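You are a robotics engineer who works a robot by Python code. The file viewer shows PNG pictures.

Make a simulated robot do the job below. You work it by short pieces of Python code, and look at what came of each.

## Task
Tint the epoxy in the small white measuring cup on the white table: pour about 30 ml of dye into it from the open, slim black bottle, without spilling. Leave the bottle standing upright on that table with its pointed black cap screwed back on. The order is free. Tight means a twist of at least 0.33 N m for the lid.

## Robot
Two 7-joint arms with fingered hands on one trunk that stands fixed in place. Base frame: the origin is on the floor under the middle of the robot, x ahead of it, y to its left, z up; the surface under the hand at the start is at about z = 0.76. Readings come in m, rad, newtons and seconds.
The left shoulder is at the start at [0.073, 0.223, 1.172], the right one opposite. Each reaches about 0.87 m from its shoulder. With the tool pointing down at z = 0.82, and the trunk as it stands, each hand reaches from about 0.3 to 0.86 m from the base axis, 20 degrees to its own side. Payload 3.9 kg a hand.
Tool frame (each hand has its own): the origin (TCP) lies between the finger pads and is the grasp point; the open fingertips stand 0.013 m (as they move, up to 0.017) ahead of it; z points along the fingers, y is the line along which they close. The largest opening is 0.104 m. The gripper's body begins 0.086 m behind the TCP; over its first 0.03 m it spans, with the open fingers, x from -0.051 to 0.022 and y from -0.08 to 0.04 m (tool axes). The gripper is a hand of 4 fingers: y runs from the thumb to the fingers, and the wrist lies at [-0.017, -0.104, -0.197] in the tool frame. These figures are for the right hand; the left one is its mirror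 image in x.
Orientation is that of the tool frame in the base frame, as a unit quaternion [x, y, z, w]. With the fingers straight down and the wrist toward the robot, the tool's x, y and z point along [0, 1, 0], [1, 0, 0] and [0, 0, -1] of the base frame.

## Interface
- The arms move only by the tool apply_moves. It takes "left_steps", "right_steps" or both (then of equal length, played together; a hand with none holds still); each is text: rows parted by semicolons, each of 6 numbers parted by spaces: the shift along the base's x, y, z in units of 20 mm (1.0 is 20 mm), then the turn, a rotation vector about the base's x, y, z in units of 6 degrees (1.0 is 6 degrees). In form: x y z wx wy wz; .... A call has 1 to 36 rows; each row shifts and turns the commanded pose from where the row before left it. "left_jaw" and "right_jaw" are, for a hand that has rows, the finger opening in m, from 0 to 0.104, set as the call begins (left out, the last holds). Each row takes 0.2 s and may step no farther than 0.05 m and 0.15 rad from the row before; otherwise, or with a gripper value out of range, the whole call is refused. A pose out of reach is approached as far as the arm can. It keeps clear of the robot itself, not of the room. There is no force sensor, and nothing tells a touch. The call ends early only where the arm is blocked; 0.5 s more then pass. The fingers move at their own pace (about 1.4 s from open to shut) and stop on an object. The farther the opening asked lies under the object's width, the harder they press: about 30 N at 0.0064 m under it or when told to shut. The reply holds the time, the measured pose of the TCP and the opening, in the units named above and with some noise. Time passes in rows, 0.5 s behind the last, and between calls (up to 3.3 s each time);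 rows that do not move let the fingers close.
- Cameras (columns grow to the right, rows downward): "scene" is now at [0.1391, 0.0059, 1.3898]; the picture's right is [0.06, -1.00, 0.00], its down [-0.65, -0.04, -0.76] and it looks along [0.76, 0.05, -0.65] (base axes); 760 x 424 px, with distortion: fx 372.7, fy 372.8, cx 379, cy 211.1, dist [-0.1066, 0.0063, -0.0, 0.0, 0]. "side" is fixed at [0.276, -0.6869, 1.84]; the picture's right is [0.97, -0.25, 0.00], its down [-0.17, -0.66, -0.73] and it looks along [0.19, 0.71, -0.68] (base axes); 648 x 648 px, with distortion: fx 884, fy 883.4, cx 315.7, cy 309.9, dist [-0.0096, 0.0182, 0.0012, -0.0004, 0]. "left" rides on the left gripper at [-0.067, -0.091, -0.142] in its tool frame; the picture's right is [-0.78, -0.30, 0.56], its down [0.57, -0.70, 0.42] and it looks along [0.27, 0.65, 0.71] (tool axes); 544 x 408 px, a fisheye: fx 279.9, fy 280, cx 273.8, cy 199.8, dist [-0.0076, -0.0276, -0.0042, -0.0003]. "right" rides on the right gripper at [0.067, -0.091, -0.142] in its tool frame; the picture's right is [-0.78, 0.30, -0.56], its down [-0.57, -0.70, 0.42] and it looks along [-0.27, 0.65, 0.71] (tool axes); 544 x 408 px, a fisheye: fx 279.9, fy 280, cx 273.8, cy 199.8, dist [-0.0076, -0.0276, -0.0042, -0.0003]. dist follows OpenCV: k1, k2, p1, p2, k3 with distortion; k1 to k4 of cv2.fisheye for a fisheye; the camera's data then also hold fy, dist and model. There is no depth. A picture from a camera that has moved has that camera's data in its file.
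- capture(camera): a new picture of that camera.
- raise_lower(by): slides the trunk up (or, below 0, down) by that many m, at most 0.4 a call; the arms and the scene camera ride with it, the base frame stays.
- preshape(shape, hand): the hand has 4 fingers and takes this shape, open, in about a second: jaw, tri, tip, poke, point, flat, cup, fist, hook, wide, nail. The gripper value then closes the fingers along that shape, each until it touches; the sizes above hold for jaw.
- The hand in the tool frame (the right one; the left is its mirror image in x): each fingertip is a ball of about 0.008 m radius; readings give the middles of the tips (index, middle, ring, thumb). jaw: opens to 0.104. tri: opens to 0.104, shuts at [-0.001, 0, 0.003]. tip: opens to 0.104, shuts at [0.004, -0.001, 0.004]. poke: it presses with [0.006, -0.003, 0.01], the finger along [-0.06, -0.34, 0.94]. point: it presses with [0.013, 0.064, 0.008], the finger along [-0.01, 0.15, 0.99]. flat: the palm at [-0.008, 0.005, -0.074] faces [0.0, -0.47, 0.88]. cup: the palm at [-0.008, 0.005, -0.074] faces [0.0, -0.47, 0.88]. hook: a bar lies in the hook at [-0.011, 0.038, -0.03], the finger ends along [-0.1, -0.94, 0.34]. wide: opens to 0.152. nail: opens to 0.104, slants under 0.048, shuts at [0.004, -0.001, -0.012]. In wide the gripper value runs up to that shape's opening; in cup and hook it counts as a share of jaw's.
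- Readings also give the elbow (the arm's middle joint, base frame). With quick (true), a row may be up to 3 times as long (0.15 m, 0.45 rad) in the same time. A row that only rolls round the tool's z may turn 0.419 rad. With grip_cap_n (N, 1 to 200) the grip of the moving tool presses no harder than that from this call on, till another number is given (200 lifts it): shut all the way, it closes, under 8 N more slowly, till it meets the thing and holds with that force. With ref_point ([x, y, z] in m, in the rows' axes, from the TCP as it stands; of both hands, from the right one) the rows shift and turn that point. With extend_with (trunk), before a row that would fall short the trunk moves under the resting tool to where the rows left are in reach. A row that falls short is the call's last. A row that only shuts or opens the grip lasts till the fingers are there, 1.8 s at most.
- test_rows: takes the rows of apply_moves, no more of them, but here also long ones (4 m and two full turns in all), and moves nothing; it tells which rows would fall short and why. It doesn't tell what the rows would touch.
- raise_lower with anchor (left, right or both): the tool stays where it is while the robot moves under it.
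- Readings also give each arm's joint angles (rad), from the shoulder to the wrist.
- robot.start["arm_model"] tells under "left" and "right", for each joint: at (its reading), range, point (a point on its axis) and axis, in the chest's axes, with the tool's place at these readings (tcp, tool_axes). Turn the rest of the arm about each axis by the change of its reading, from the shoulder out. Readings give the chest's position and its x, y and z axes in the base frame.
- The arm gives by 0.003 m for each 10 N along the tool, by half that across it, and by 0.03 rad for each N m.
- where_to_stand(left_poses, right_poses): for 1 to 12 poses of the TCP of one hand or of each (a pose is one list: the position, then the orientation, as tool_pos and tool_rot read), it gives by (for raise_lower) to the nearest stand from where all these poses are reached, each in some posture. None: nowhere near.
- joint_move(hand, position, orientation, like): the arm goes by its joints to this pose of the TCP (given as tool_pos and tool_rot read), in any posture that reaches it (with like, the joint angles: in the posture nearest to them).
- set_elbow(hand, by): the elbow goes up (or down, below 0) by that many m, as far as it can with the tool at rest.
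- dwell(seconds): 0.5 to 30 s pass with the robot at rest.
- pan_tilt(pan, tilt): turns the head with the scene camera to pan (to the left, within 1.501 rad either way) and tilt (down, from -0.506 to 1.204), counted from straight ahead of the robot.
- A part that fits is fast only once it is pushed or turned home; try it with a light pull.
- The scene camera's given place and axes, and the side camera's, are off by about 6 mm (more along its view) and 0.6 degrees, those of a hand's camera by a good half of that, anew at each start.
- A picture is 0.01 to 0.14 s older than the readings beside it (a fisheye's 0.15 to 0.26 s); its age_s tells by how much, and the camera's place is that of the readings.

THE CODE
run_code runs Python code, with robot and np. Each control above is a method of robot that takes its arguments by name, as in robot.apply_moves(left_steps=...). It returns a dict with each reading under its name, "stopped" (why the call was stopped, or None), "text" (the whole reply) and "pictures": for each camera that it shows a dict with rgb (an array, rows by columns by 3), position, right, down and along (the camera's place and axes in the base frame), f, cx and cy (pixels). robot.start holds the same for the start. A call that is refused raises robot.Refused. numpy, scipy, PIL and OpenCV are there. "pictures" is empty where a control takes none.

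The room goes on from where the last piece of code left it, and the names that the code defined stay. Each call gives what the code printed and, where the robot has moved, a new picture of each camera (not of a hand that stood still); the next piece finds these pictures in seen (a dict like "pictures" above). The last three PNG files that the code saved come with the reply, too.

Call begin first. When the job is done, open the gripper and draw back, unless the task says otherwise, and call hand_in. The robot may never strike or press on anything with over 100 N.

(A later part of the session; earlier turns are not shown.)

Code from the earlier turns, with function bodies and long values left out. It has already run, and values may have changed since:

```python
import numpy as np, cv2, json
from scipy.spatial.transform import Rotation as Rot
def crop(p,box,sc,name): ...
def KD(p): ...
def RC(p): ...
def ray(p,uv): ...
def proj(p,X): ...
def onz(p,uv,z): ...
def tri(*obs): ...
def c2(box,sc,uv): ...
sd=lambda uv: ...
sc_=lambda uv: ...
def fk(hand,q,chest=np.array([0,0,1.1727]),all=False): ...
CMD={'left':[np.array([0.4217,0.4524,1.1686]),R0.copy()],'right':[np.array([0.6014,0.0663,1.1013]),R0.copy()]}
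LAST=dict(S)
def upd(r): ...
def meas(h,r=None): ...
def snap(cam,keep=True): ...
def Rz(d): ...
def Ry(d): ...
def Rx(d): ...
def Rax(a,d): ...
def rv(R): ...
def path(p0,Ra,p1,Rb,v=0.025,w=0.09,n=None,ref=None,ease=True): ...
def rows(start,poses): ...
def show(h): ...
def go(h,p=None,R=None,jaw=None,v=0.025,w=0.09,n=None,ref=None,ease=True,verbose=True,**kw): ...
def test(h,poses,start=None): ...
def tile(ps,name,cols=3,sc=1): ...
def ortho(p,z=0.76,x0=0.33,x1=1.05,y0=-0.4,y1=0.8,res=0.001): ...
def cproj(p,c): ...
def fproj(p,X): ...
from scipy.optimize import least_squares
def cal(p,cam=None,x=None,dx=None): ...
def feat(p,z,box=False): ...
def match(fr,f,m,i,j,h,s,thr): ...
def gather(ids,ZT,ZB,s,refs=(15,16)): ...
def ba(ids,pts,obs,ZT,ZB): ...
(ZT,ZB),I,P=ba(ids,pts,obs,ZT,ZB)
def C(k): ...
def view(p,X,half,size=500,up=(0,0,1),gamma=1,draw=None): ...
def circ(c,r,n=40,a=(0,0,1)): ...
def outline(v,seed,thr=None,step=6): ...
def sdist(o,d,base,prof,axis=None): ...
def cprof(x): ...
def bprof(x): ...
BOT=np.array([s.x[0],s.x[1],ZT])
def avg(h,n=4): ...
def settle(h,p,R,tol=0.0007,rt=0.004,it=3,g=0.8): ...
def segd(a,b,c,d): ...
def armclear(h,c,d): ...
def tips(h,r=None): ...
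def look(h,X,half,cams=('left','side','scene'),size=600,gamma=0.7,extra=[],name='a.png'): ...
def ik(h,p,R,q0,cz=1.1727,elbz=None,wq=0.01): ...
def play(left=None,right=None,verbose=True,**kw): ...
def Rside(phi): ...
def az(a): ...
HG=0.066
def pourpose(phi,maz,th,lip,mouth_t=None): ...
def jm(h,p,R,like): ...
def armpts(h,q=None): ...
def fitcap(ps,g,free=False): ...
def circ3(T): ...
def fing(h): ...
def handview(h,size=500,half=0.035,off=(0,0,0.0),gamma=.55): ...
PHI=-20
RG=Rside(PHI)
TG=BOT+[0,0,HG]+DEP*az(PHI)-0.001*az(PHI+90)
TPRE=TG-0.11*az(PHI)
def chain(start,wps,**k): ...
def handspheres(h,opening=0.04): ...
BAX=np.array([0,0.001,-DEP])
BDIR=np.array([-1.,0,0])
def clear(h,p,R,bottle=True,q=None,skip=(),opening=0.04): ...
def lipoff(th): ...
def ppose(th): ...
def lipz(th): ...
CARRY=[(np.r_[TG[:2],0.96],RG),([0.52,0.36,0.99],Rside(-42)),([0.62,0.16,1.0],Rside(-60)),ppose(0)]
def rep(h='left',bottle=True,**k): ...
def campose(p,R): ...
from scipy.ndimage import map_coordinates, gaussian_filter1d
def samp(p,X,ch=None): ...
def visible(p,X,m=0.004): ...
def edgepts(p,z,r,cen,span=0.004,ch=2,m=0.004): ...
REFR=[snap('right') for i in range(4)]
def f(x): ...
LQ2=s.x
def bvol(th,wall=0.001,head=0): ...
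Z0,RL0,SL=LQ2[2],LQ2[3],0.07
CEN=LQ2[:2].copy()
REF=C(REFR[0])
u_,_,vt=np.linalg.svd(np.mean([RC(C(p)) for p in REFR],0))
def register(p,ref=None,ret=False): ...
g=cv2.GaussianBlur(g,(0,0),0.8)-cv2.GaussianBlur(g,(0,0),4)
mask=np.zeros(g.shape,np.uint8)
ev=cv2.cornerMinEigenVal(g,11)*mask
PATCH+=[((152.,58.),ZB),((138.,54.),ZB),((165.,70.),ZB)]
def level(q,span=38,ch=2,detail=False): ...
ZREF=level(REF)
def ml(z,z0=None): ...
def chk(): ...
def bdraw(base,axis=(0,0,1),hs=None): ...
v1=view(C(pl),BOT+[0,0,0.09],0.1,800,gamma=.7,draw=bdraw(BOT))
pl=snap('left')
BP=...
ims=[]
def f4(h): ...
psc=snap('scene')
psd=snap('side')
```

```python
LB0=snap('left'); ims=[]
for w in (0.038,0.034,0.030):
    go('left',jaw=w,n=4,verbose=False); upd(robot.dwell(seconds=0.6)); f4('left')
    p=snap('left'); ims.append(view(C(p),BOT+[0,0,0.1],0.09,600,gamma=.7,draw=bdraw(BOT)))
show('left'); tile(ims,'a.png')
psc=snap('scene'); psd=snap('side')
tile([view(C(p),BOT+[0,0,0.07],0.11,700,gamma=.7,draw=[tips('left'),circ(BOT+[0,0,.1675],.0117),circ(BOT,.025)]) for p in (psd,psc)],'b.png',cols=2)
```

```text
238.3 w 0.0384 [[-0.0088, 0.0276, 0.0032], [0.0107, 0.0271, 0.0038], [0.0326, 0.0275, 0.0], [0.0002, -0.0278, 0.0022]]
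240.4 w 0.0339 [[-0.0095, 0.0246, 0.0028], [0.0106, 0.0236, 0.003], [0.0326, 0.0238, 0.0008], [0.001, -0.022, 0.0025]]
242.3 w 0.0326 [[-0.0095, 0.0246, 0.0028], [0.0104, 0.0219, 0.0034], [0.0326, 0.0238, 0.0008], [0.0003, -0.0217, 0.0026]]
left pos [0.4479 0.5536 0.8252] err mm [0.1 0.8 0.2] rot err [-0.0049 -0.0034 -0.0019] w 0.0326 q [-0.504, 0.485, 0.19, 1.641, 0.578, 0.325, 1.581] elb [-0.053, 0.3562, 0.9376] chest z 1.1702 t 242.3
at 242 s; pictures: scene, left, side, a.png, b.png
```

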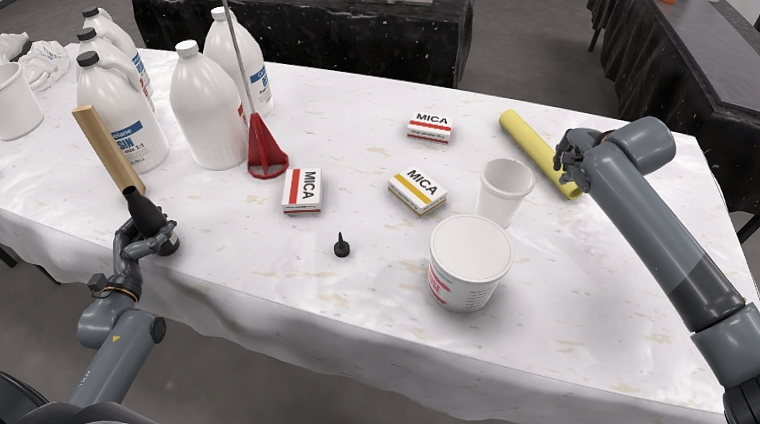

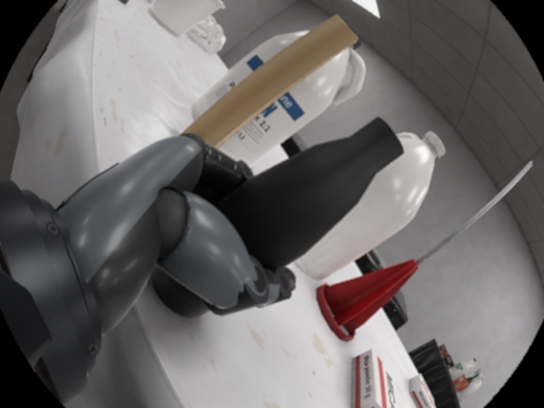

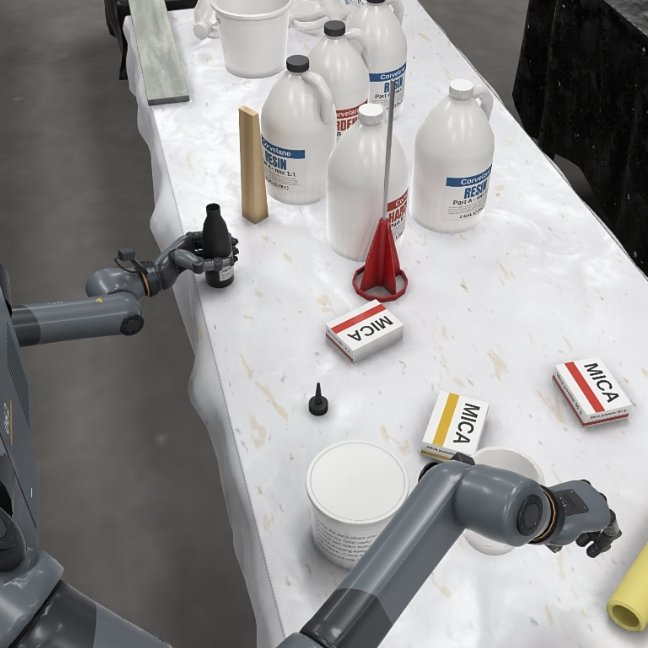

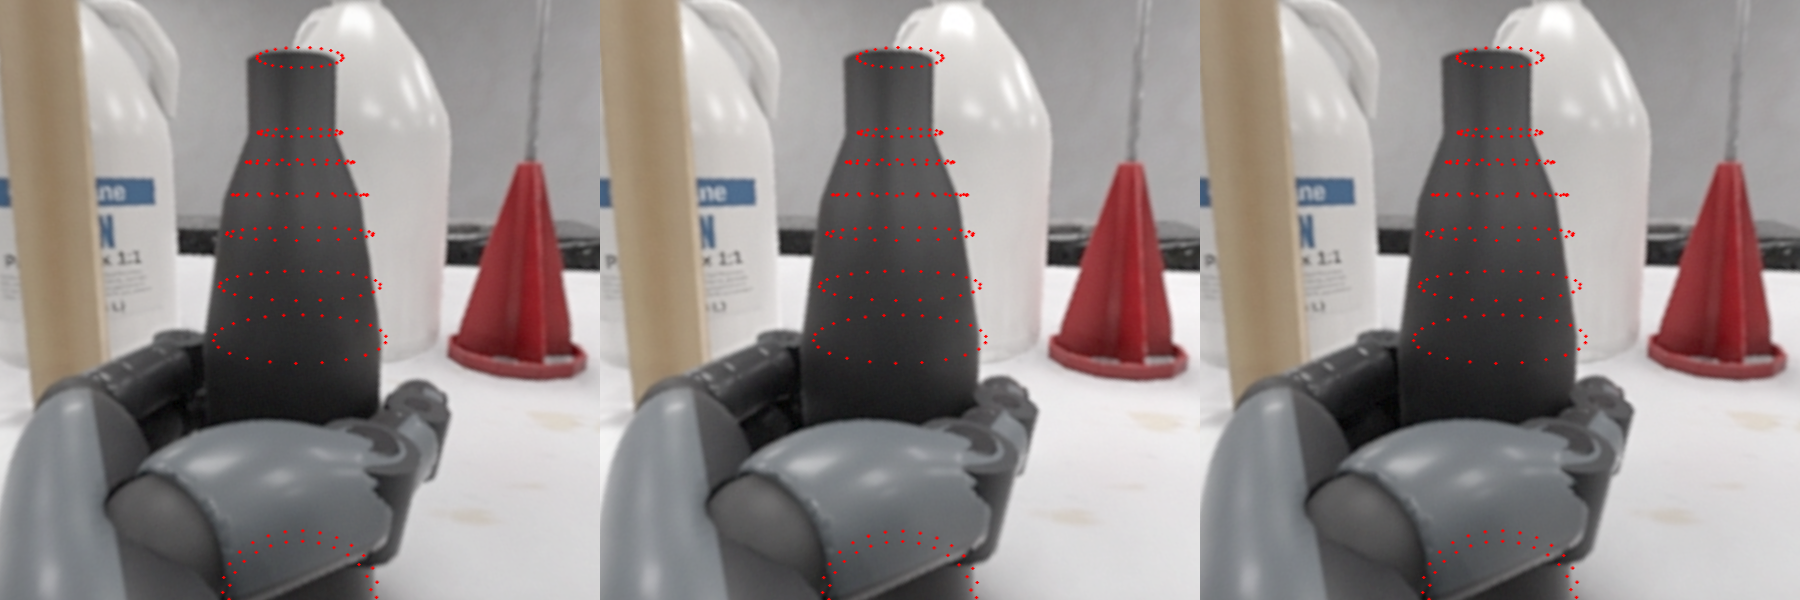

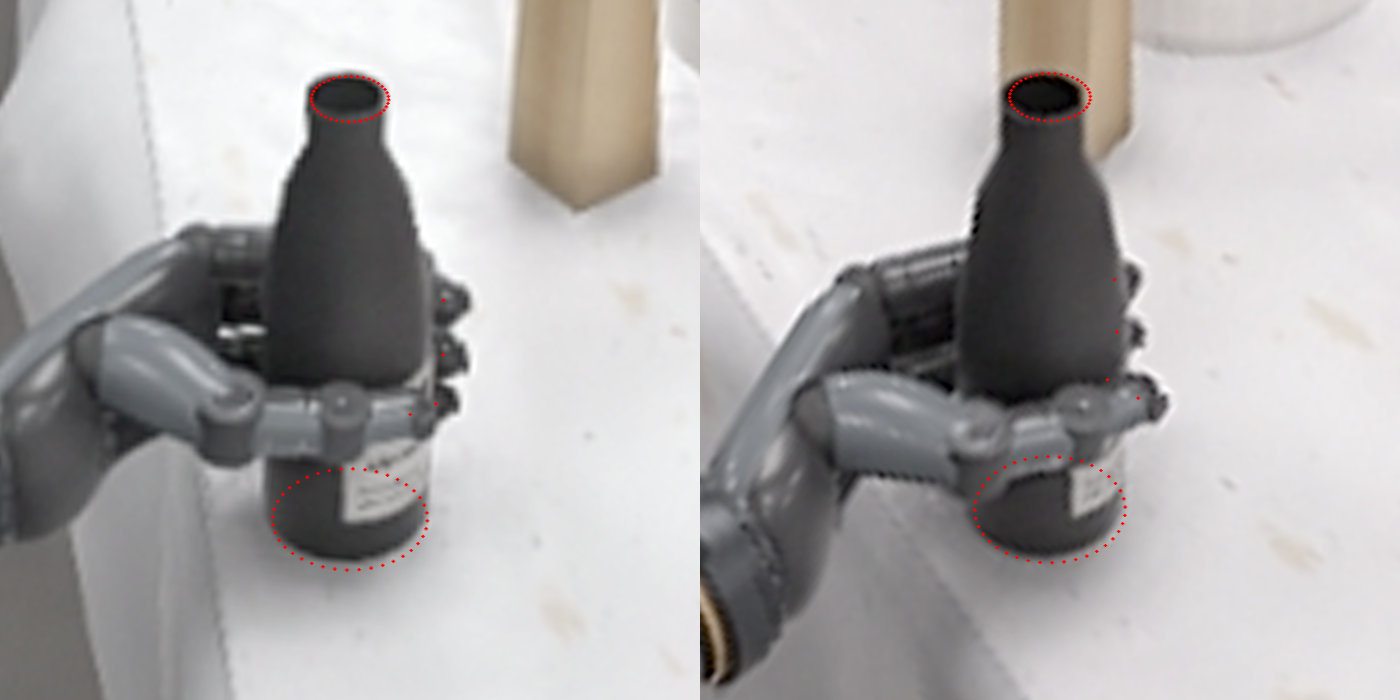

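```python
def edges_along(q,base,axis,hs,prof=None,span=0.005,thr=18):
    "silhouette points of a dark body of revolution: searched outward from the predicted outline"
    prof=np.array(prof or BP); axis=np.array(axis)/np.linalg.norm(axis); out=[]
    rr=np.linspace(-span,span,61)
    for h in hs:
        c=base+axis*h; d=c-q['position']; s=np.cross(d,axis); s/=np.linalg.norm(s); r=np.interp(h,*prof.T)
        for sg in(-1,1):
            X=c+sg*s*(r+rr)[:,None]; uv=fproj(q,X)
            if uv.min()<2 or uv[:,0].max()>q['rgb'].shape[1]-3 or uv[:,1].max()>q['rgb'].shape[0]-3: continue
            g=samp(q,X); dg=gaussian_filter1d(g,2,order=1); k=np.argmax(dg)
            if k<6 or k>54 or g[min(60,k+10)]-g[max(0,k-10)]<thr or g[max(0,k-10)]>75: continue
            w=np.clip(dg[k-5:k+6]-0.5*dg[k],0,None); kk=(w*np.arange(k-5,k+6)).sum()/w.sum()
            out.append(fproj(q,c+sg*s*(r+np.interp(kk,np.arange(61),rr))))
    return np.array(out).reshape(-1,2)
def top_edges(q,base,axis,H=0.1675,r=0.0117,span=0.004):
    axis=np.array(axis)/np.linalg.norm(axis); c=base+axis*H; d=c-q['position']; d/=np.linalg.norm(d); s=np.cross(d,axis); s/=np.linalg.norm(s); up=np.cross(s,d); f=np.cross(axis,s)
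    if f@up<0: f=-f
    out=[]; rr=np.linspace(-span,span,61)
    for a in np.linspace(-0.8,0.8,9):
        X=c+r*(np.sin(a)*s+np.cos(a)*f)+rr[:,None]*up; g=samp(q,X); dg=gaussian_filter1d(g,2,order=1); k=np.argmax(dg)
        if k<6 or k>54 or g[min(60,k+10)]-g[max(0,k-10)]<25: continue
        w=np.clip(dg[k-5:k+6]-0.5*dg[k],0,None); kk=(w*np.arange(k-5,k+6)).sum()/w.sum(); out.append(fproj(q,X[0]+(X[1]-X[0])*kk))
    return np.array(out).reshape(-1,2)
def fitbottle(qs,base,axis,hmin=0.085,hmax=0.165,top=True,it=3):
    axis=np.array(axis,float); base=np.array(base,float)
    for i in range(it):
        O=[]
        for q in qs:
            u=edges_along(q,base,axis,np.arange(hmin,hmax,0.003))
            if top: u=np.vstack([u,top_edges(q,base,axis)])
            if len(u): O.append((q,ray(q,u)))
        e1=np.cross(axis,[0.6,0.8,0.01]);e1/=np.linalg.norm(e1);e2=np.cross(axis,e1); mid=base+axis*0.12
        def un(x):
            a=axis+x[3]*e1+x[4]*e2; a/=np.linalg.norm(a); return mid+x[:3]-a*0.12,a
        def f(x):
            b,a=un(x); return np.r_[np.concatenate([sdist(q['position'],d,b,BP,a)/(np.linalg.norm(q['position']-mid)/q['f']*0.3) for q,d in O]),x[:3]/0.005,x[3:]/0.05]
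        s=least_squares(f,np.zeros(5),loss='cauchy',x_scale=[.001]*3+[.01]*2,diff_step=None,jac='3-point',method='trf'); base,axis=un(s.x)
    return base,axis,[len(d) for q,d in O],float(np.median(np.abs(s.fun)))*.3
def inhand(cams=('left','side','scene'),set_=False,pics=False,name='a.png',**k):
    global BAX,BDIR
    qs=[C(snap(c)) for c in cams]; p,R=meas('left')
    b,a,n,res=fitbottle(qs,p+R@(BAX-BDIR*HG),R@BDIR,**k)
    bt=R.T@(b+a*HG-p); at=R.T@a
    print('bottle base',b,'axis',a,'tilt',round(np.degrees(np.arccos(a[2])),2),'| in hand',bt,at,'mouth',bt+at*(0.1675-HG),n,round(res,2))
    if set_: BAX,BDIR=bt,at
    if pics: tile([view(q,b+a*0.09,0.1,600,gamma=.7,draw=bdraw(b,a)) for q in qs],name,cols=len(qs))
    return b,a
go('left',jaw=0.026,n=4,verbose=False); upd(robot.dwell(seconds=0.6)); f4('left')
inhand(set_=True)
go('left',CMD['left'][0]+[0,0,0.007],n=5); upd(robot.dwell(seconds=0.6)); f4('left')
inhand(set_=True)
upd(robot.dwell(seconds=8)); f4('left')
b,a=inhand(pics=True)
```

```text
243.9 w 0.0319 [[-0.009, 0.0229, 0.0025], [0.0109, 0.021, 0.0033], [0.0308, 0.0226, -0.0005], [0.0005, -0.0195, 0.0008]]
bottle base [0.4267 0.5637 0.7585] axis [-0.0053  0.0106  0.9999] tilt 0.68 | in hand [ 0.0005  0.003  -0.0242] [-1.      0.0033 -0.0034] mouth [-0.101   0.0033 -0.0246] [59, 39, 53] 0.22
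left pos [0.4483 0.5538 0.8319] err mm [ 0.5  1.  -0.1] rot err [-0.0063 -0.0032 -0.0005] w 0.0319 q [-0.515, 0.482, 0.201, 1.665, 0.578, 0.305, 1.581] elb [-0.0536, 0.3553, 0.9399] chest z 1.1701 t 245.3
245.9 w 0.0319 [[-0.009, 0.0229, 0.0025], [0.0109, 0.021, 0.0033], [0.0308, 0.0226, -0.0005], [0.0005, -0.0195, 0.0008]]
bottle base [0.4263 0.5666 0.7656] axis [-0.0013 -0.0125  0.9999] tilt 0.72 | in hand [ 0.0002  0.0037 -0.0248] [-0.9998 -0.0156  0.008 ] mouth [-0.1013  0.0021 -0.024 ] [60, 41, 55] 0.28
253.9 w 0.0327 [[-0.0094, 0.0216, 0.0033], [0.0111, 0.0204, 0.0015], [0.0306, 0.0211, -0.0015], [-0.0004, -0.0202, 0.0012]]
bottle base [0.4248 0.5657 0.7661] axis [ 0.0155 -0.0101  0.9998] tilt 1.06 | in hand [-0.0003  0.0029 -0.025 ] [-0.9997 -0.0076  0.023 ] mouth [-0.1018  0.0022 -0.0227] [59, 40, 53] 0.29
at 254 s; pictures: scene, left, side, a.png
```

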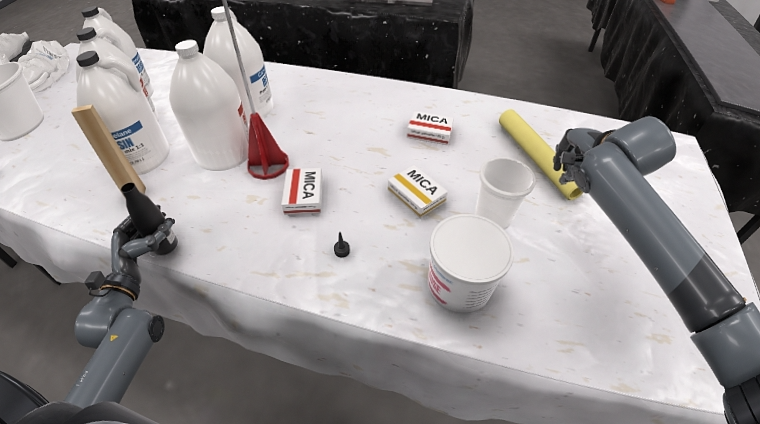

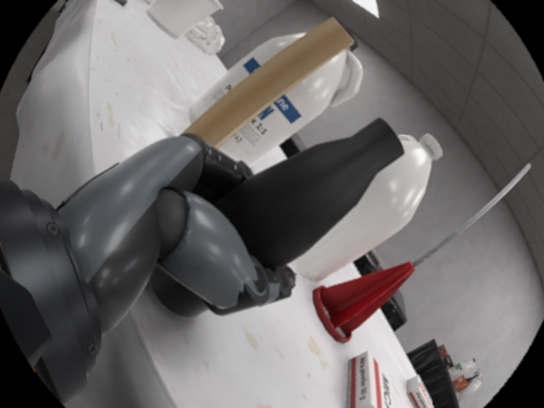

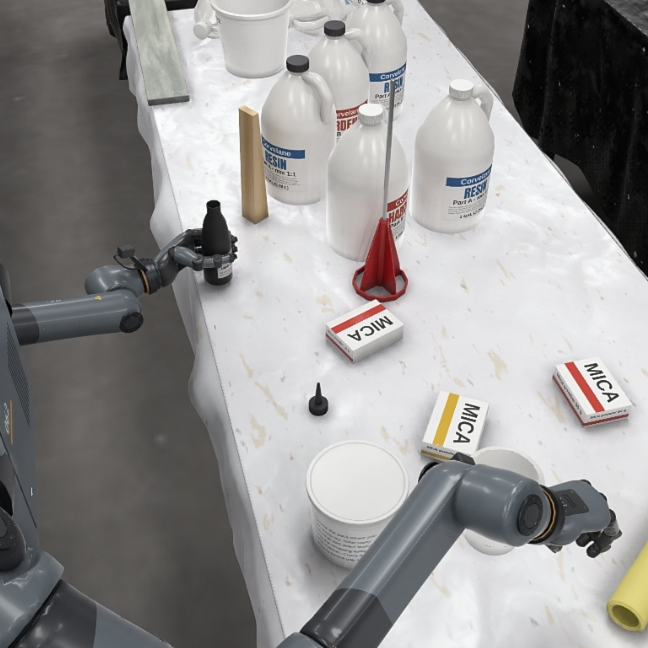

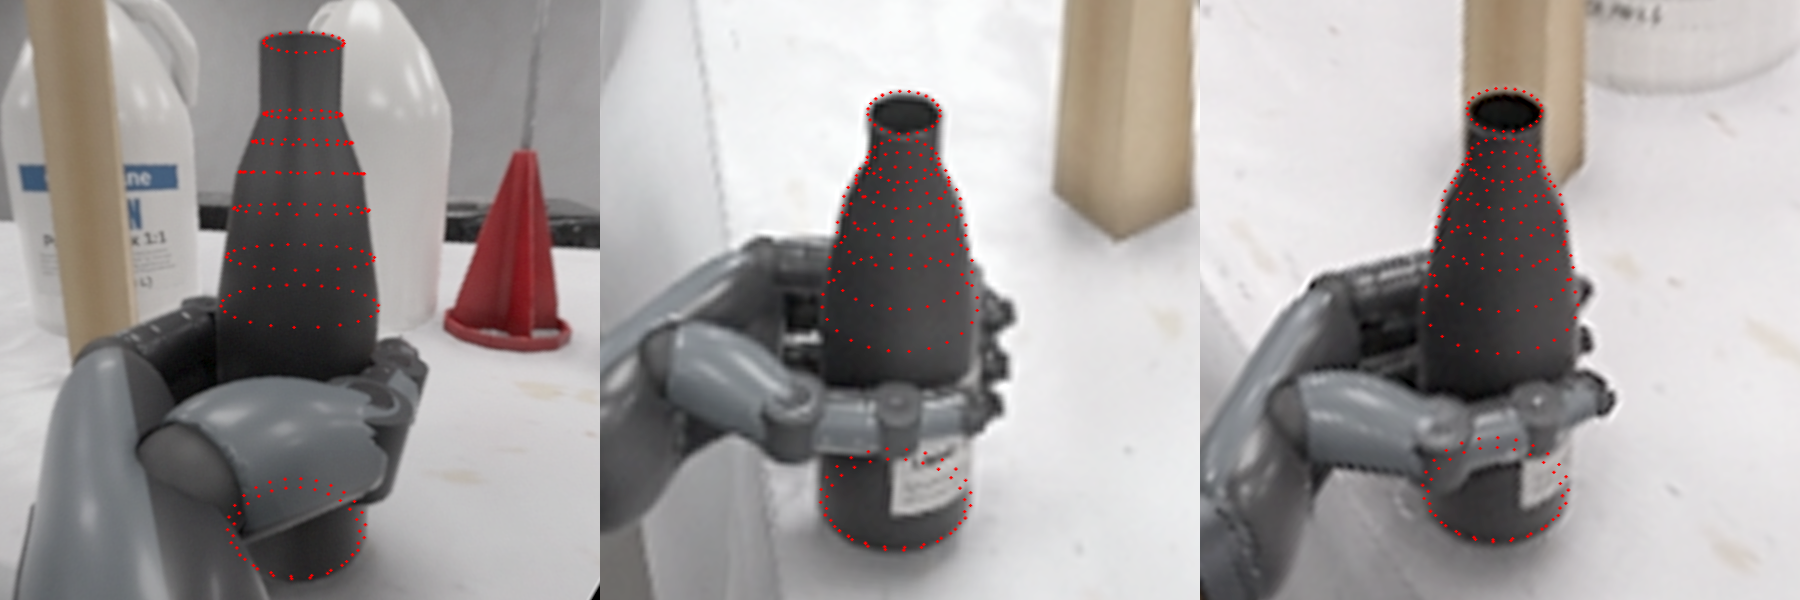

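```python
for i in range(3):
    upd(robot.dwell(seconds=8)); f4('left'); inhand(set_=True)
```

```text
261.9 w 0.0327 [[-0.0094, 0.0216, 0.0033], [0.0111, 0.0204, 0.0015], [0.0306, 0.0211, -0.0015], [-0.0004, -0.0202, 0.0012]]
bottle base [0.4244 0.5661 0.766 ] axis [ 0.0187 -0.0168  0.9997] tilt 1.44 | in hand [-0.0002  0.0028 -0.0252] [-0.9995 -0.0128  0.0283] mouth [-0.1016  0.0015 -0.0223] [59, 40, 53] 0.24
269.9 w 0.0328 [[-0.0094, 0.0216, 0.0033], [0.0111, 0.0204, 0.0015], [0.0306, 0.0211, -0.0015], [-0.0004, -0.0202, 0.0012]]
bottle base [0.4221 0.5666 0.7664] axis [ 0.0448 -0.0238  0.9987] tilt 2.91 | in hand [-0.0005  0.0027 -0.0257] [-0.9984 -0.0104  0.0552] mouth [-0.1018  0.0016 -0.0201] [60, 39, 52] 0.22
277.9 w 0.033 [[-0.0094, 0.0216, 0.0033], [0.0111, 0.0204, 0.0015], [0.0306, 0.0211, -0.0015], [-0.0004, -0.0202, 0.0012]]
bottle base [0.4222 0.5676 0.7664] axis [ 0.0477 -0.0339  0.9983] tilt 3.35 | in hand [-0.0005  0.003  -0.0255] [-0.9979 -0.0189  0.0613] mouth [-0.1018  0.0011 -0.0193] [59, 43, 54] 0.22
at 278 s; pictures: scene, side
```

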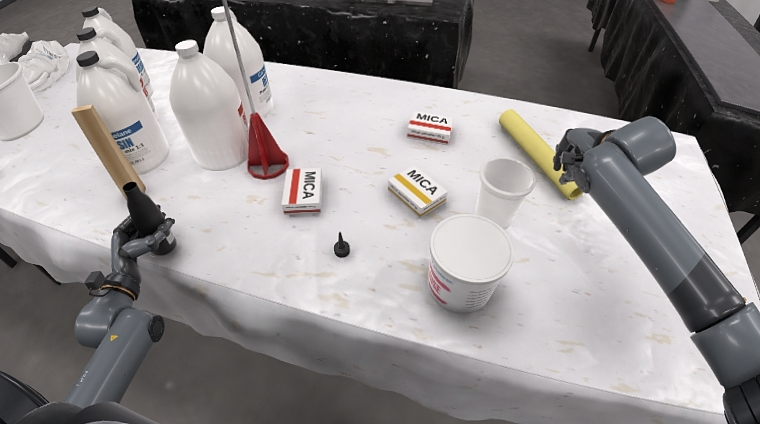

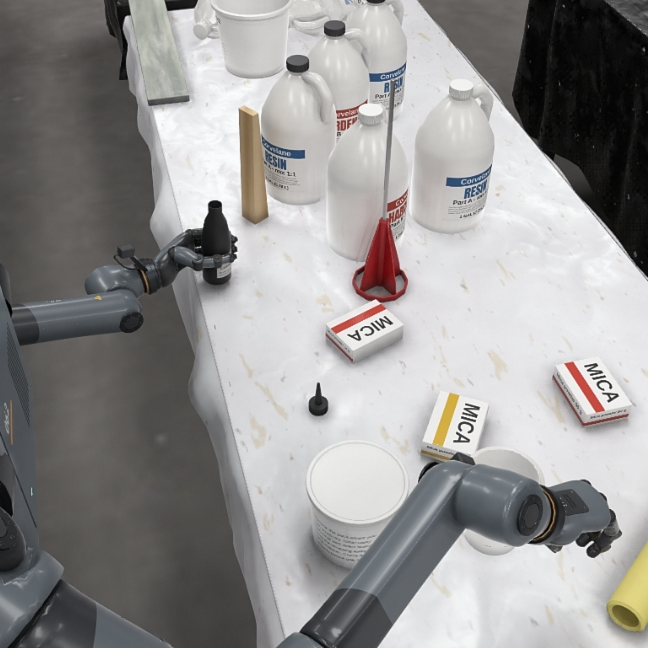

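```python
for i in range(5):
    upd(robot.dwell(seconds=8)); f4('left'); b,a=inhand(set_=True,pics=(i==4))
    if a[2]<np.cos(np.radians(8)): break
```

```text
285.9 w 0.0328 [[-0.0094, 0.0216, 0.0033], [0.0111, 0.0204, 0.0015], [0.0306, 0.0211, -0.0015], [-0.0004, -0.0202, 0.0012]]
bottle base [0.4201 0.5671 0.7667] axis [ 0.0694 -0.0282  0.9972] tilt 4.3 | in hand [-0.0007  0.0027 -0.0261] [-0.9968 -0.006   0.0798] mouth [-0.1019  0.0021 -0.018 ] [60, 46, 53] 0.21
293.9 w 0.0328 [[-0.0094, 0.0216, 0.0033], [0.0111, 0.0204, 0.0015], [0.0306, 0.0211, -0.0015], [-0.0004, -0.0202, 0.0012]]
bottle base [0.4198 0.5673 0.7667] axis [ 0.0704 -0.0323  0.997 ] tilt 4.44 | in hand [-0.0007  0.0026 -0.0263] [-0.9966 -0.0095  0.0821] mouth [-0.1019  0.0016 -0.018 ] [60, 40, 52] 0.23
301.9 w 0.0327 [[-0.0094, 0.0216, 0.0033], [0.0111, 0.0204, 0.0015], [0.0314, 0.0213, -0.0004], [-0.0004, -0.0202, 0.0012]]
bottle base [0.4199 0.5674 0.7666] axis [ 0.0711 -0.0344  0.9969] tilt 4.53 | in hand [-0.0006  0.0026 -0.0262] [-0.9964 -0.0113  0.0835] mouth [-0.1018  0.0015 -0.0177] [60, 45, 52] 0.24
309.9 w 0.0327 [[-0.0094, 0.0216, 0.0033], [0.0108, 0.0186, 0.0018], [0.0314, 0.0213, -0.0004], [-0.0008, -0.0193, 0.001]]
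bottle base [0.4192 0.568  0.7669] axis [ 0.0802 -0.0408  0.9959] tilt 5.16 | in hand [-0.0008  0.0027 -0.0264] [-0.9954 -0.0141  0.0942] mouth [-0.1019  0.0013 -0.0168] [60, 39, 53] 0.21
317.9 w 0.0323 [[-0.0094, 0.0216, 0.0033], [0.0108, 0.0186, 0.0018], [0.0314, 0.0213, -0.0004], [-0.0008, -0.0193, 0.001]]
bottle base [0.4187 0.5684 0.767 ] axis [ 0.0867 -0.0446  0.9952] tilt 5.59 | in hand [-0.001   0.0028 -0.0264] [-0.9947 -0.0155  0.1016] mouth [-0.1019  0.0013 -0.0161] [60, 40, 55] 0.22
at 318 s; pictures: scene, side, a.png
```

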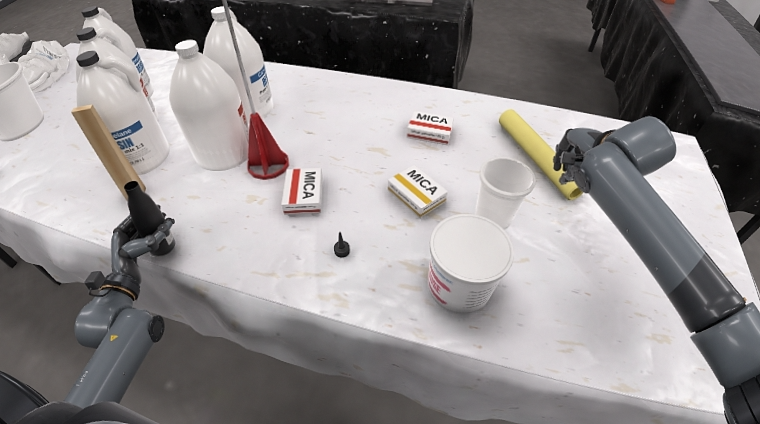

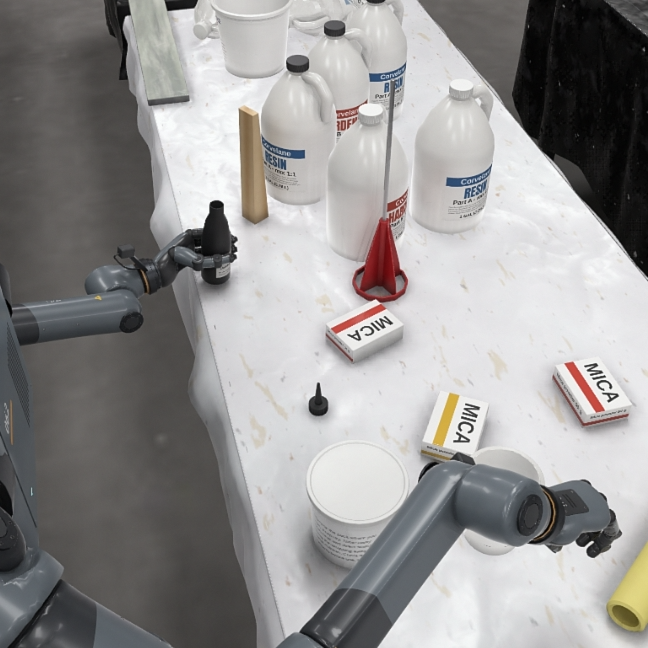

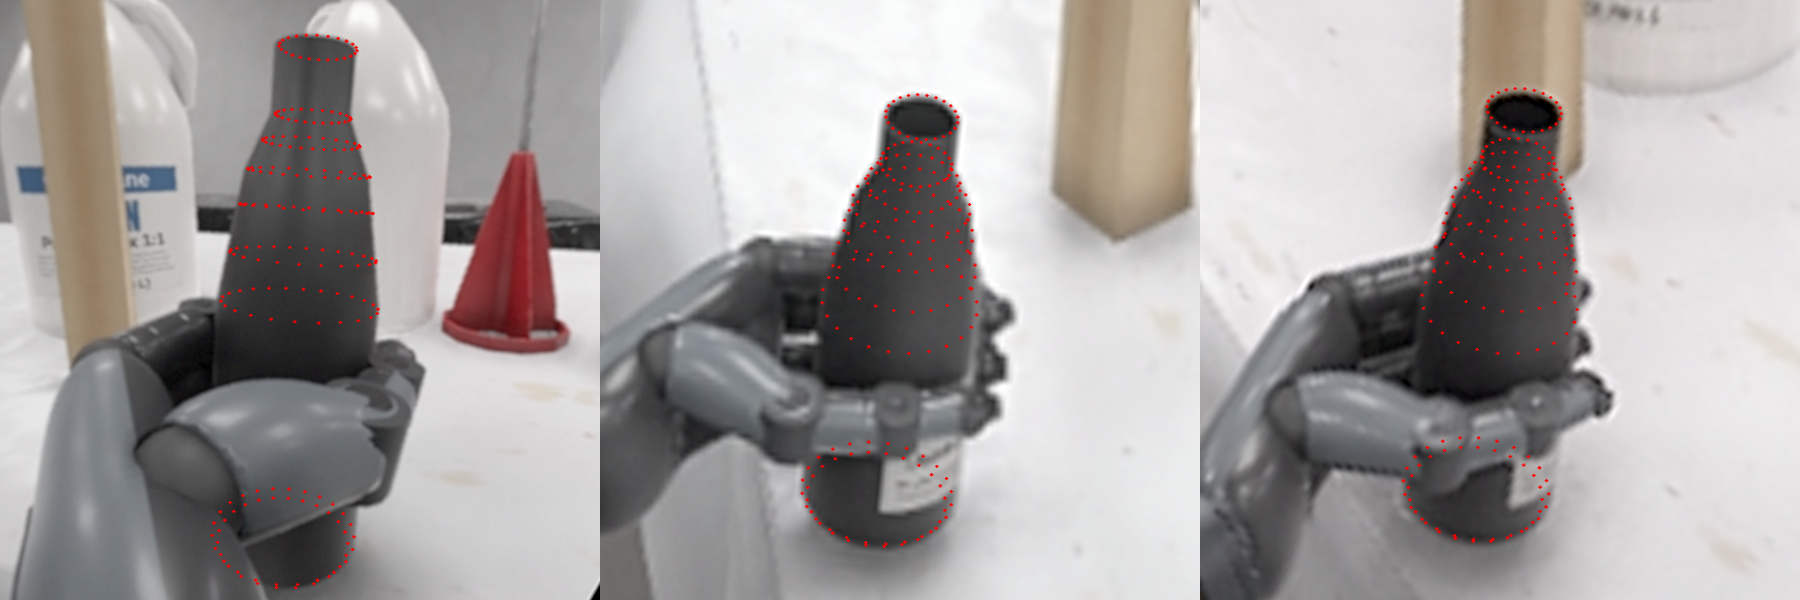

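```python
def upright_pose(base,Rh):
    u=Rh@BDIR; R=Rot.from_rotvec(np.cross(u,[0,0,1])/max(1e-9,np.linalg.norm(np.cross(u,[0,0,1])))*np.arccos(np.clip(u[2],-1,1))).as_matrix()@Rh
    return np.array(base)-R@(BAX-BDIR*HG),R
p,R=upright_pose([0.428,0.565,ZT+0.006],RG); print(p,clear('left',p,R,False,q=LAST['left_joint angles']))
p2,R2=upright_pose([0.428,0.565,ZT-0.0005],RG); print(p2,clear('left',p2,R2,False))
go('left',p,R,n=10); upd(robot.dwell(seconds=0.5)); b,a=inhand(set_=True)
p2,R2=upright_pose([0.428,0.565,ZT-0.0005],RG)
go('left',p2,R2,n=6); upd(robot.dwell(seconds=0.5)); b,a=inhand(pics=True)
```

```text
[0.4518 0.5533 0.8328] [('table', (0.011, 'hand16')), ('stick', (0.092, 'hand14')), ('jug', (0.161, 'hand12'))]
[0.4518 0.5533 0.8263] [('table', (0.005, 'hand16')), ('stick', (0.092, 'hand14')), ('jug', (0.161, 'hand12'))]
left pos [0.4514 0.5537 0.8325] err mm [-0.4  0.4 -0.3] rot err [ 0.001   0.0026 -0.0024] w 0.0323 q [-0.48, 0.494, 0.168, 1.602, 0.607, 0.412, 1.621] elb [-0.0434, 0.3593, 0.9377] chest z 1.1701 t 320.4
bottle base [0.428  0.5658 0.7641] axis [ 0.0065 -0.0004  1.    ] tilt 0.37 | in hand [-0.0003  0.0035 -0.0258] [-0.9944 -0.0136  0.1051] mouth [-0.1013  0.0021 -0.0151] [61, 43, 52] 0.19
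left pos [0.4527 0.554  0.8273] err mm [1.8 1.1 0.4] rot err [ 0.0006 -0.0008 -0.004 ] w 0.0321 q [-0.471, 0.496, 0.155, 1.578, 0.609, 0.438, 1.623] elb [-0.0422, 0.3607, 0.9356] chest z 1.1702 t 322.6
bottle base [0.4288 0.5663 0.7587] axis [-0.0059 -0.0008  1.    ] tilt 0.34 | in hand [-0.0004  0.0031 -0.0271] [-0.9948 -0.0155  0.1003] mouth [-0.1014  0.0015 -0.0169] [61, 41, 57] 0.25
at 323 s; pictures: scene, left, side, a.png
```

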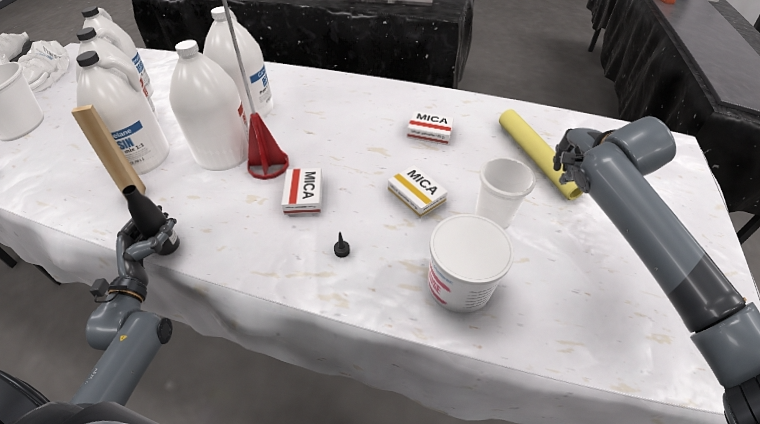

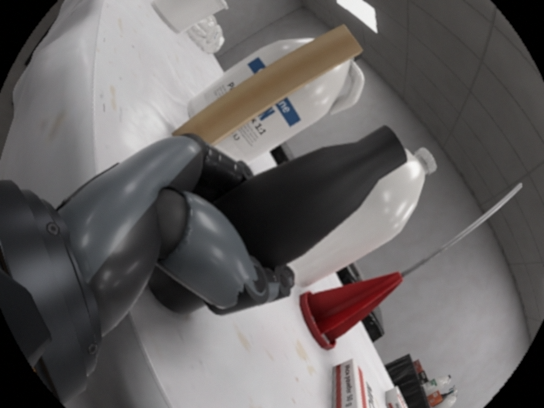

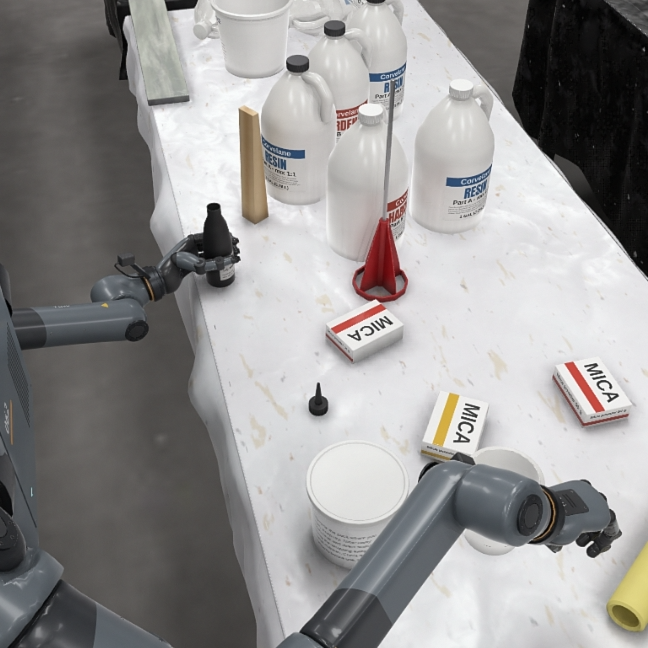

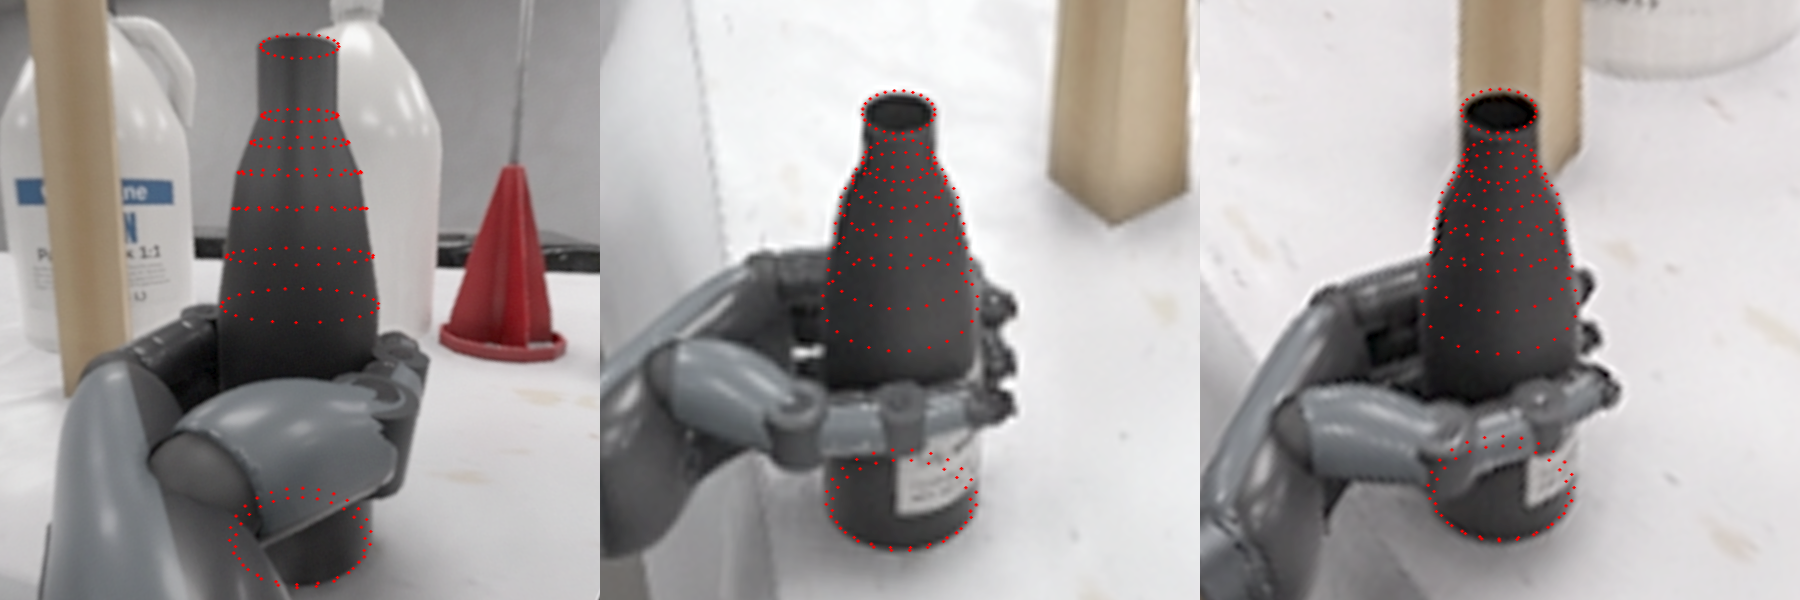

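```python
for w in (0.036,0.044,0.08):
    go('left',jaw=w,n=4,verbose=False); f4('left')
upd(robot.dwell(seconds=0.6))
qs=[C(snap(c)) for c in ('left','side','scene')]
b,a,n,res=fitbottle(qs,b,a); print(b,a,n,res)
BOT=np.r_[(b+a*0.12)[:2],ZT]; print(BOT)
DEP=0.003; TG=BOT+[0,0,HG]+DEP*az(PHI)
go('left',TG,RG,n=10); settle('left',TG,RG,tol=0.0009,rt=0.006,it=2)
BAX=np.array([0,0,-DEP]); BDIR=np.array([-1.,0,0])
for w in (0.058,0.053,0.049,0.045):
    go('left',jaw=w,n=4,verbose=False); upd(robot.dwell(seconds=0.5)); f4('left')
b,a=inhand(set_=True,pics=True)
```

```text
324.4 w 0.0358 [[-0.0085, 0.0245, 0.0033], [0.0112, 0.0207, 0.0019], [0.0306, 0.022, -0.0014], [0.0006, -0.0213, 0.0011]]
325.8 w 0.0445 [[-0.0098, 0.0293, 0.0031], [0.0117, 0.0298, 0.0028], [0.0323, 0.0298, 0.0006], [0.0, -0.0297, 0.0027]]
327.2 w 0.0817 [[-0.0113, 0.0471, 0.0041], [0.0115, 0.0483, 0.0036], [0.0335, 0.0464, 0.0012], [-0.0001, -0.0486, 0.0036]]
[0.4268 0.5659 0.7585] [0.0059 0.0019 1.    ] [59, 45, 46] 0.2798653516777893
[0.4275 0.5661 0.759 ]
left pos [0.43   0.5653 0.8265] err mm [-0.3  0.2  1.5] rot err [-0.0058 -0.0004 -0.0005] w 0.0817 q [-0.548, 0.524, 0.188, 1.63, 0.59, 0.365, 1.616] elb [-0.0613, 0.3628, 0.9487] chest z 1.1702 t 330.2
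left settled err mm [-2.8 -0.2 -0.5] rot [ 0.0025 -0.0019 -0.0005]
334.1 w 0.0589 [[-0.0104, 0.0377, 0.0033], [0.0108, 0.0375, 0.0041], [0.033, 0.0375, 0.0011], [0.0004, -0.0378, 0.003]]
335.8 w 0.0533 [[-0.0102, 0.0344, 0.0036], [0.0111, 0.0335, 0.004], [0.0327, 0.0349, 0.0007], [0.0003, -0.0347, 0.0027]]
337.8 w 0.0487 [[-0.0095, 0.0318, 0.0035], [0.0105, 0.0333, 0.0037], [0.0318, 0.033, -0.0001], [-0.0005, -0.0322, 0.0032]]
339.9 w 0.0466 [[-0.0107, 0.0308, 0.0034], [0.0112, 0.0324, 0.0036], [0.0327, 0.0322, 0.0], [-0.0005, -0.0322, 0.0032]]
bottle base [0.4273 0.5657 0.7592] axis [-0.0072 -0.0024  1.    ] tilt 0.43 | in hand [-0.0007  0.0006 -0.001 ] [-1.     -0.0017 -0.005 ] mouth [-0.1022  0.0004 -0.0015] [60, 36, 51] 0.19
at 340 s; pictures: scene, left, side, a.png
```

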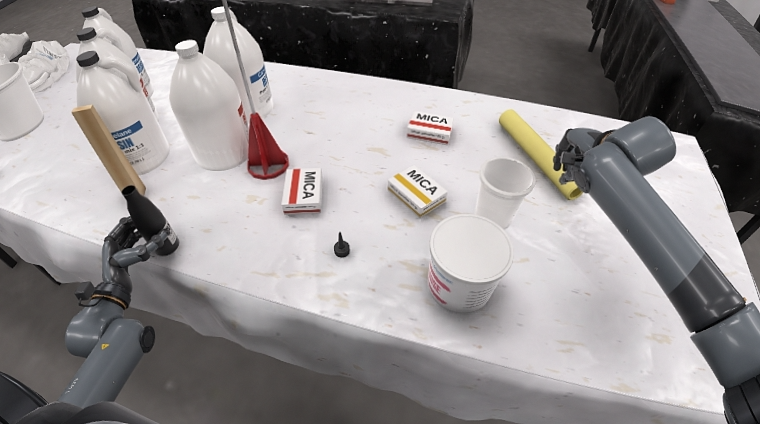

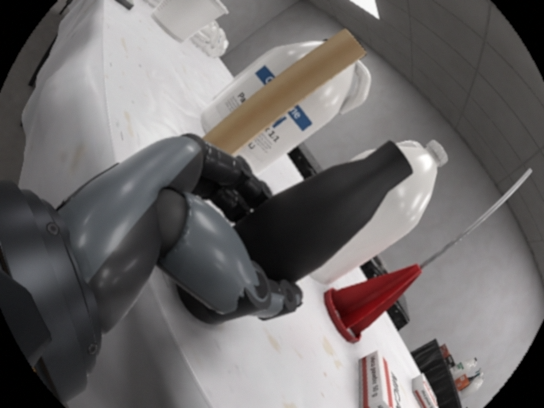

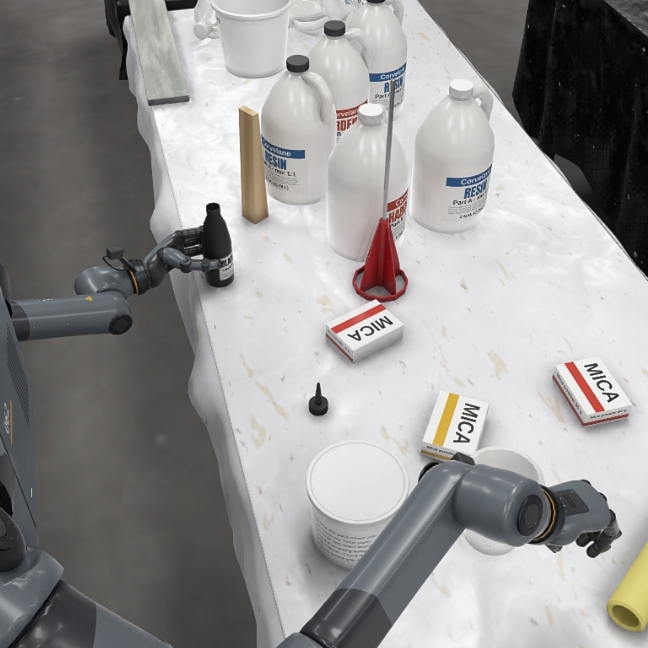

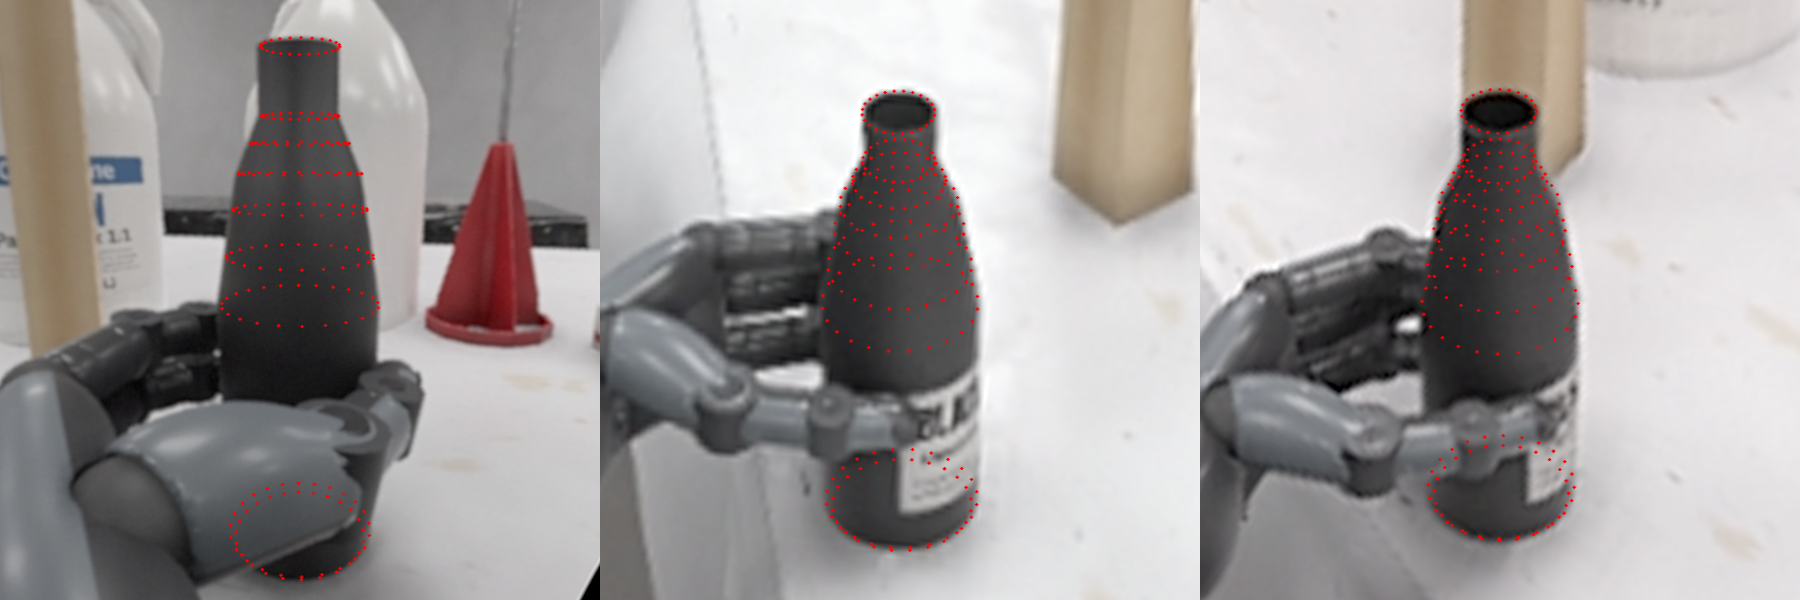

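```python
go('left',jaw=0.041,n=4,verbose=False); f4('left')
go('left',CMD['left'][0]+[0,0,0.007],n=5); upd(robot.dwell(seconds=0.6)); f4('left')
inhand(set_=True)
for i in range(4):
    upd(robot.dwell(seconds=8)); f4('left'); b,a=inhand(set_=True)
    if a[2]<np.cos(np.radians(5)) or BAX[2]>0.004: break
```

```text
341.1 w 0.0445 [[-0.0107, 0.0308, 0.0034], [0.0112, 0.0324, 0.0036], [0.0325, 0.0314, 0.0008], [-0.0002, -0.0312, 0.0034]]
left pos [0.4291 0.5656 0.8321] err mm [-0.3  1.5  0.3] rot err [-0.0001 -0.0037 -0.0014] w 0.0445 q [-0.56, 0.518, 0.201, 1.658, 0.588, 0.351, 1.613] elb [-0.0667, 0.3607, 0.9526] chest z 1.1702 t 342.5
343.1 w 0.0445 [[-0.0107, 0.0308, 0.0034], [0.0107, 0.0309, 0.0038], [0.0319, 0.0308, 0.0013], [-0.0001, -0.032, 0.0031]]
bottle base [0.427  0.5665 0.7655] axis [-0.0061 -0.0105  0.9999] tilt 0.69 | in hand [ 0.0005 -0.0007 -0.0023] [-1.     -0.0089 -0.0013] mouth [-0.101  -0.0016 -0.0024] [60, 33, 49] 0.29
351.1 w 0.0445 [[-0.0107, 0.0308, 0.0034], [0.0107, 0.0309, 0.0038], [0.0325, 0.0321, 0.0007], [0.0003, -0.0312, 0.0024]]
bottle base [0.4272 0.5659 0.7653] axis [-0.0102 -0.0024  0.9999] tilt 0.6 | in hand [ 0.0007 -0.0008 -0.0025] [-1.     -0.0027 -0.0078] mouth [-0.1008 -0.0011 -0.0033] [60, 33, 51] 0.22
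359.1 w 0.0446 [[-0.0107, 0.0308, 0.0034], [0.0107, 0.0309, 0.0038], [0.0325, 0.0321, 0.0007], [0.0003, -0.0312, 0.0024]]
bottle base [0.427  0.5634 0.7654] axis [-0.006   0.0238  0.9997] tilt 1.4 | in hand [ 0.0006 -0.0015 -0.0021] [-0.9996  0.0233 -0.0128] mouth [-0.1008  0.0008 -0.0034] [60, 34, 48] 0.19
367.1 w 0.0446 [[-0.0107, 0.0308, 0.0034], [0.0114, 0.0311, 0.0033], [0.0325, 0.0321, 0.0007], [0.0003, -0.0312, 0.0024]]
bottle base [0.4276 0.5648 0.7654] axis [-0.0149  0.0166  0.9998] tilt 1.28 | in hand [ 0.0006 -0.0006 -0.0024] [-0.9997  0.0136 -0.0188] mouth [-0.1008  0.0008 -0.0043] [60, 37, 51] 0.23
375.1 w 0.0447 [[-0.0107, 0.0308, 0.0034], [0.0114, 0.0311, 0.0033], [0.0325, 0.0321, 0.0007], [0.0003, -0.0312, 0.0024]]
bottle base [0.4272 0.5625 0.7653] axis [-0.0133  0.0357  0.9993] tilt 2.19 | in hand [ 0.0007 -0.0017 -0.0023] [-0.9992  0.032  -0.0239] mouth [-0.1007  0.0015 -0.0047] [61, 38, 51] 0.19
at 375 s; pictures: scene, left, side
```

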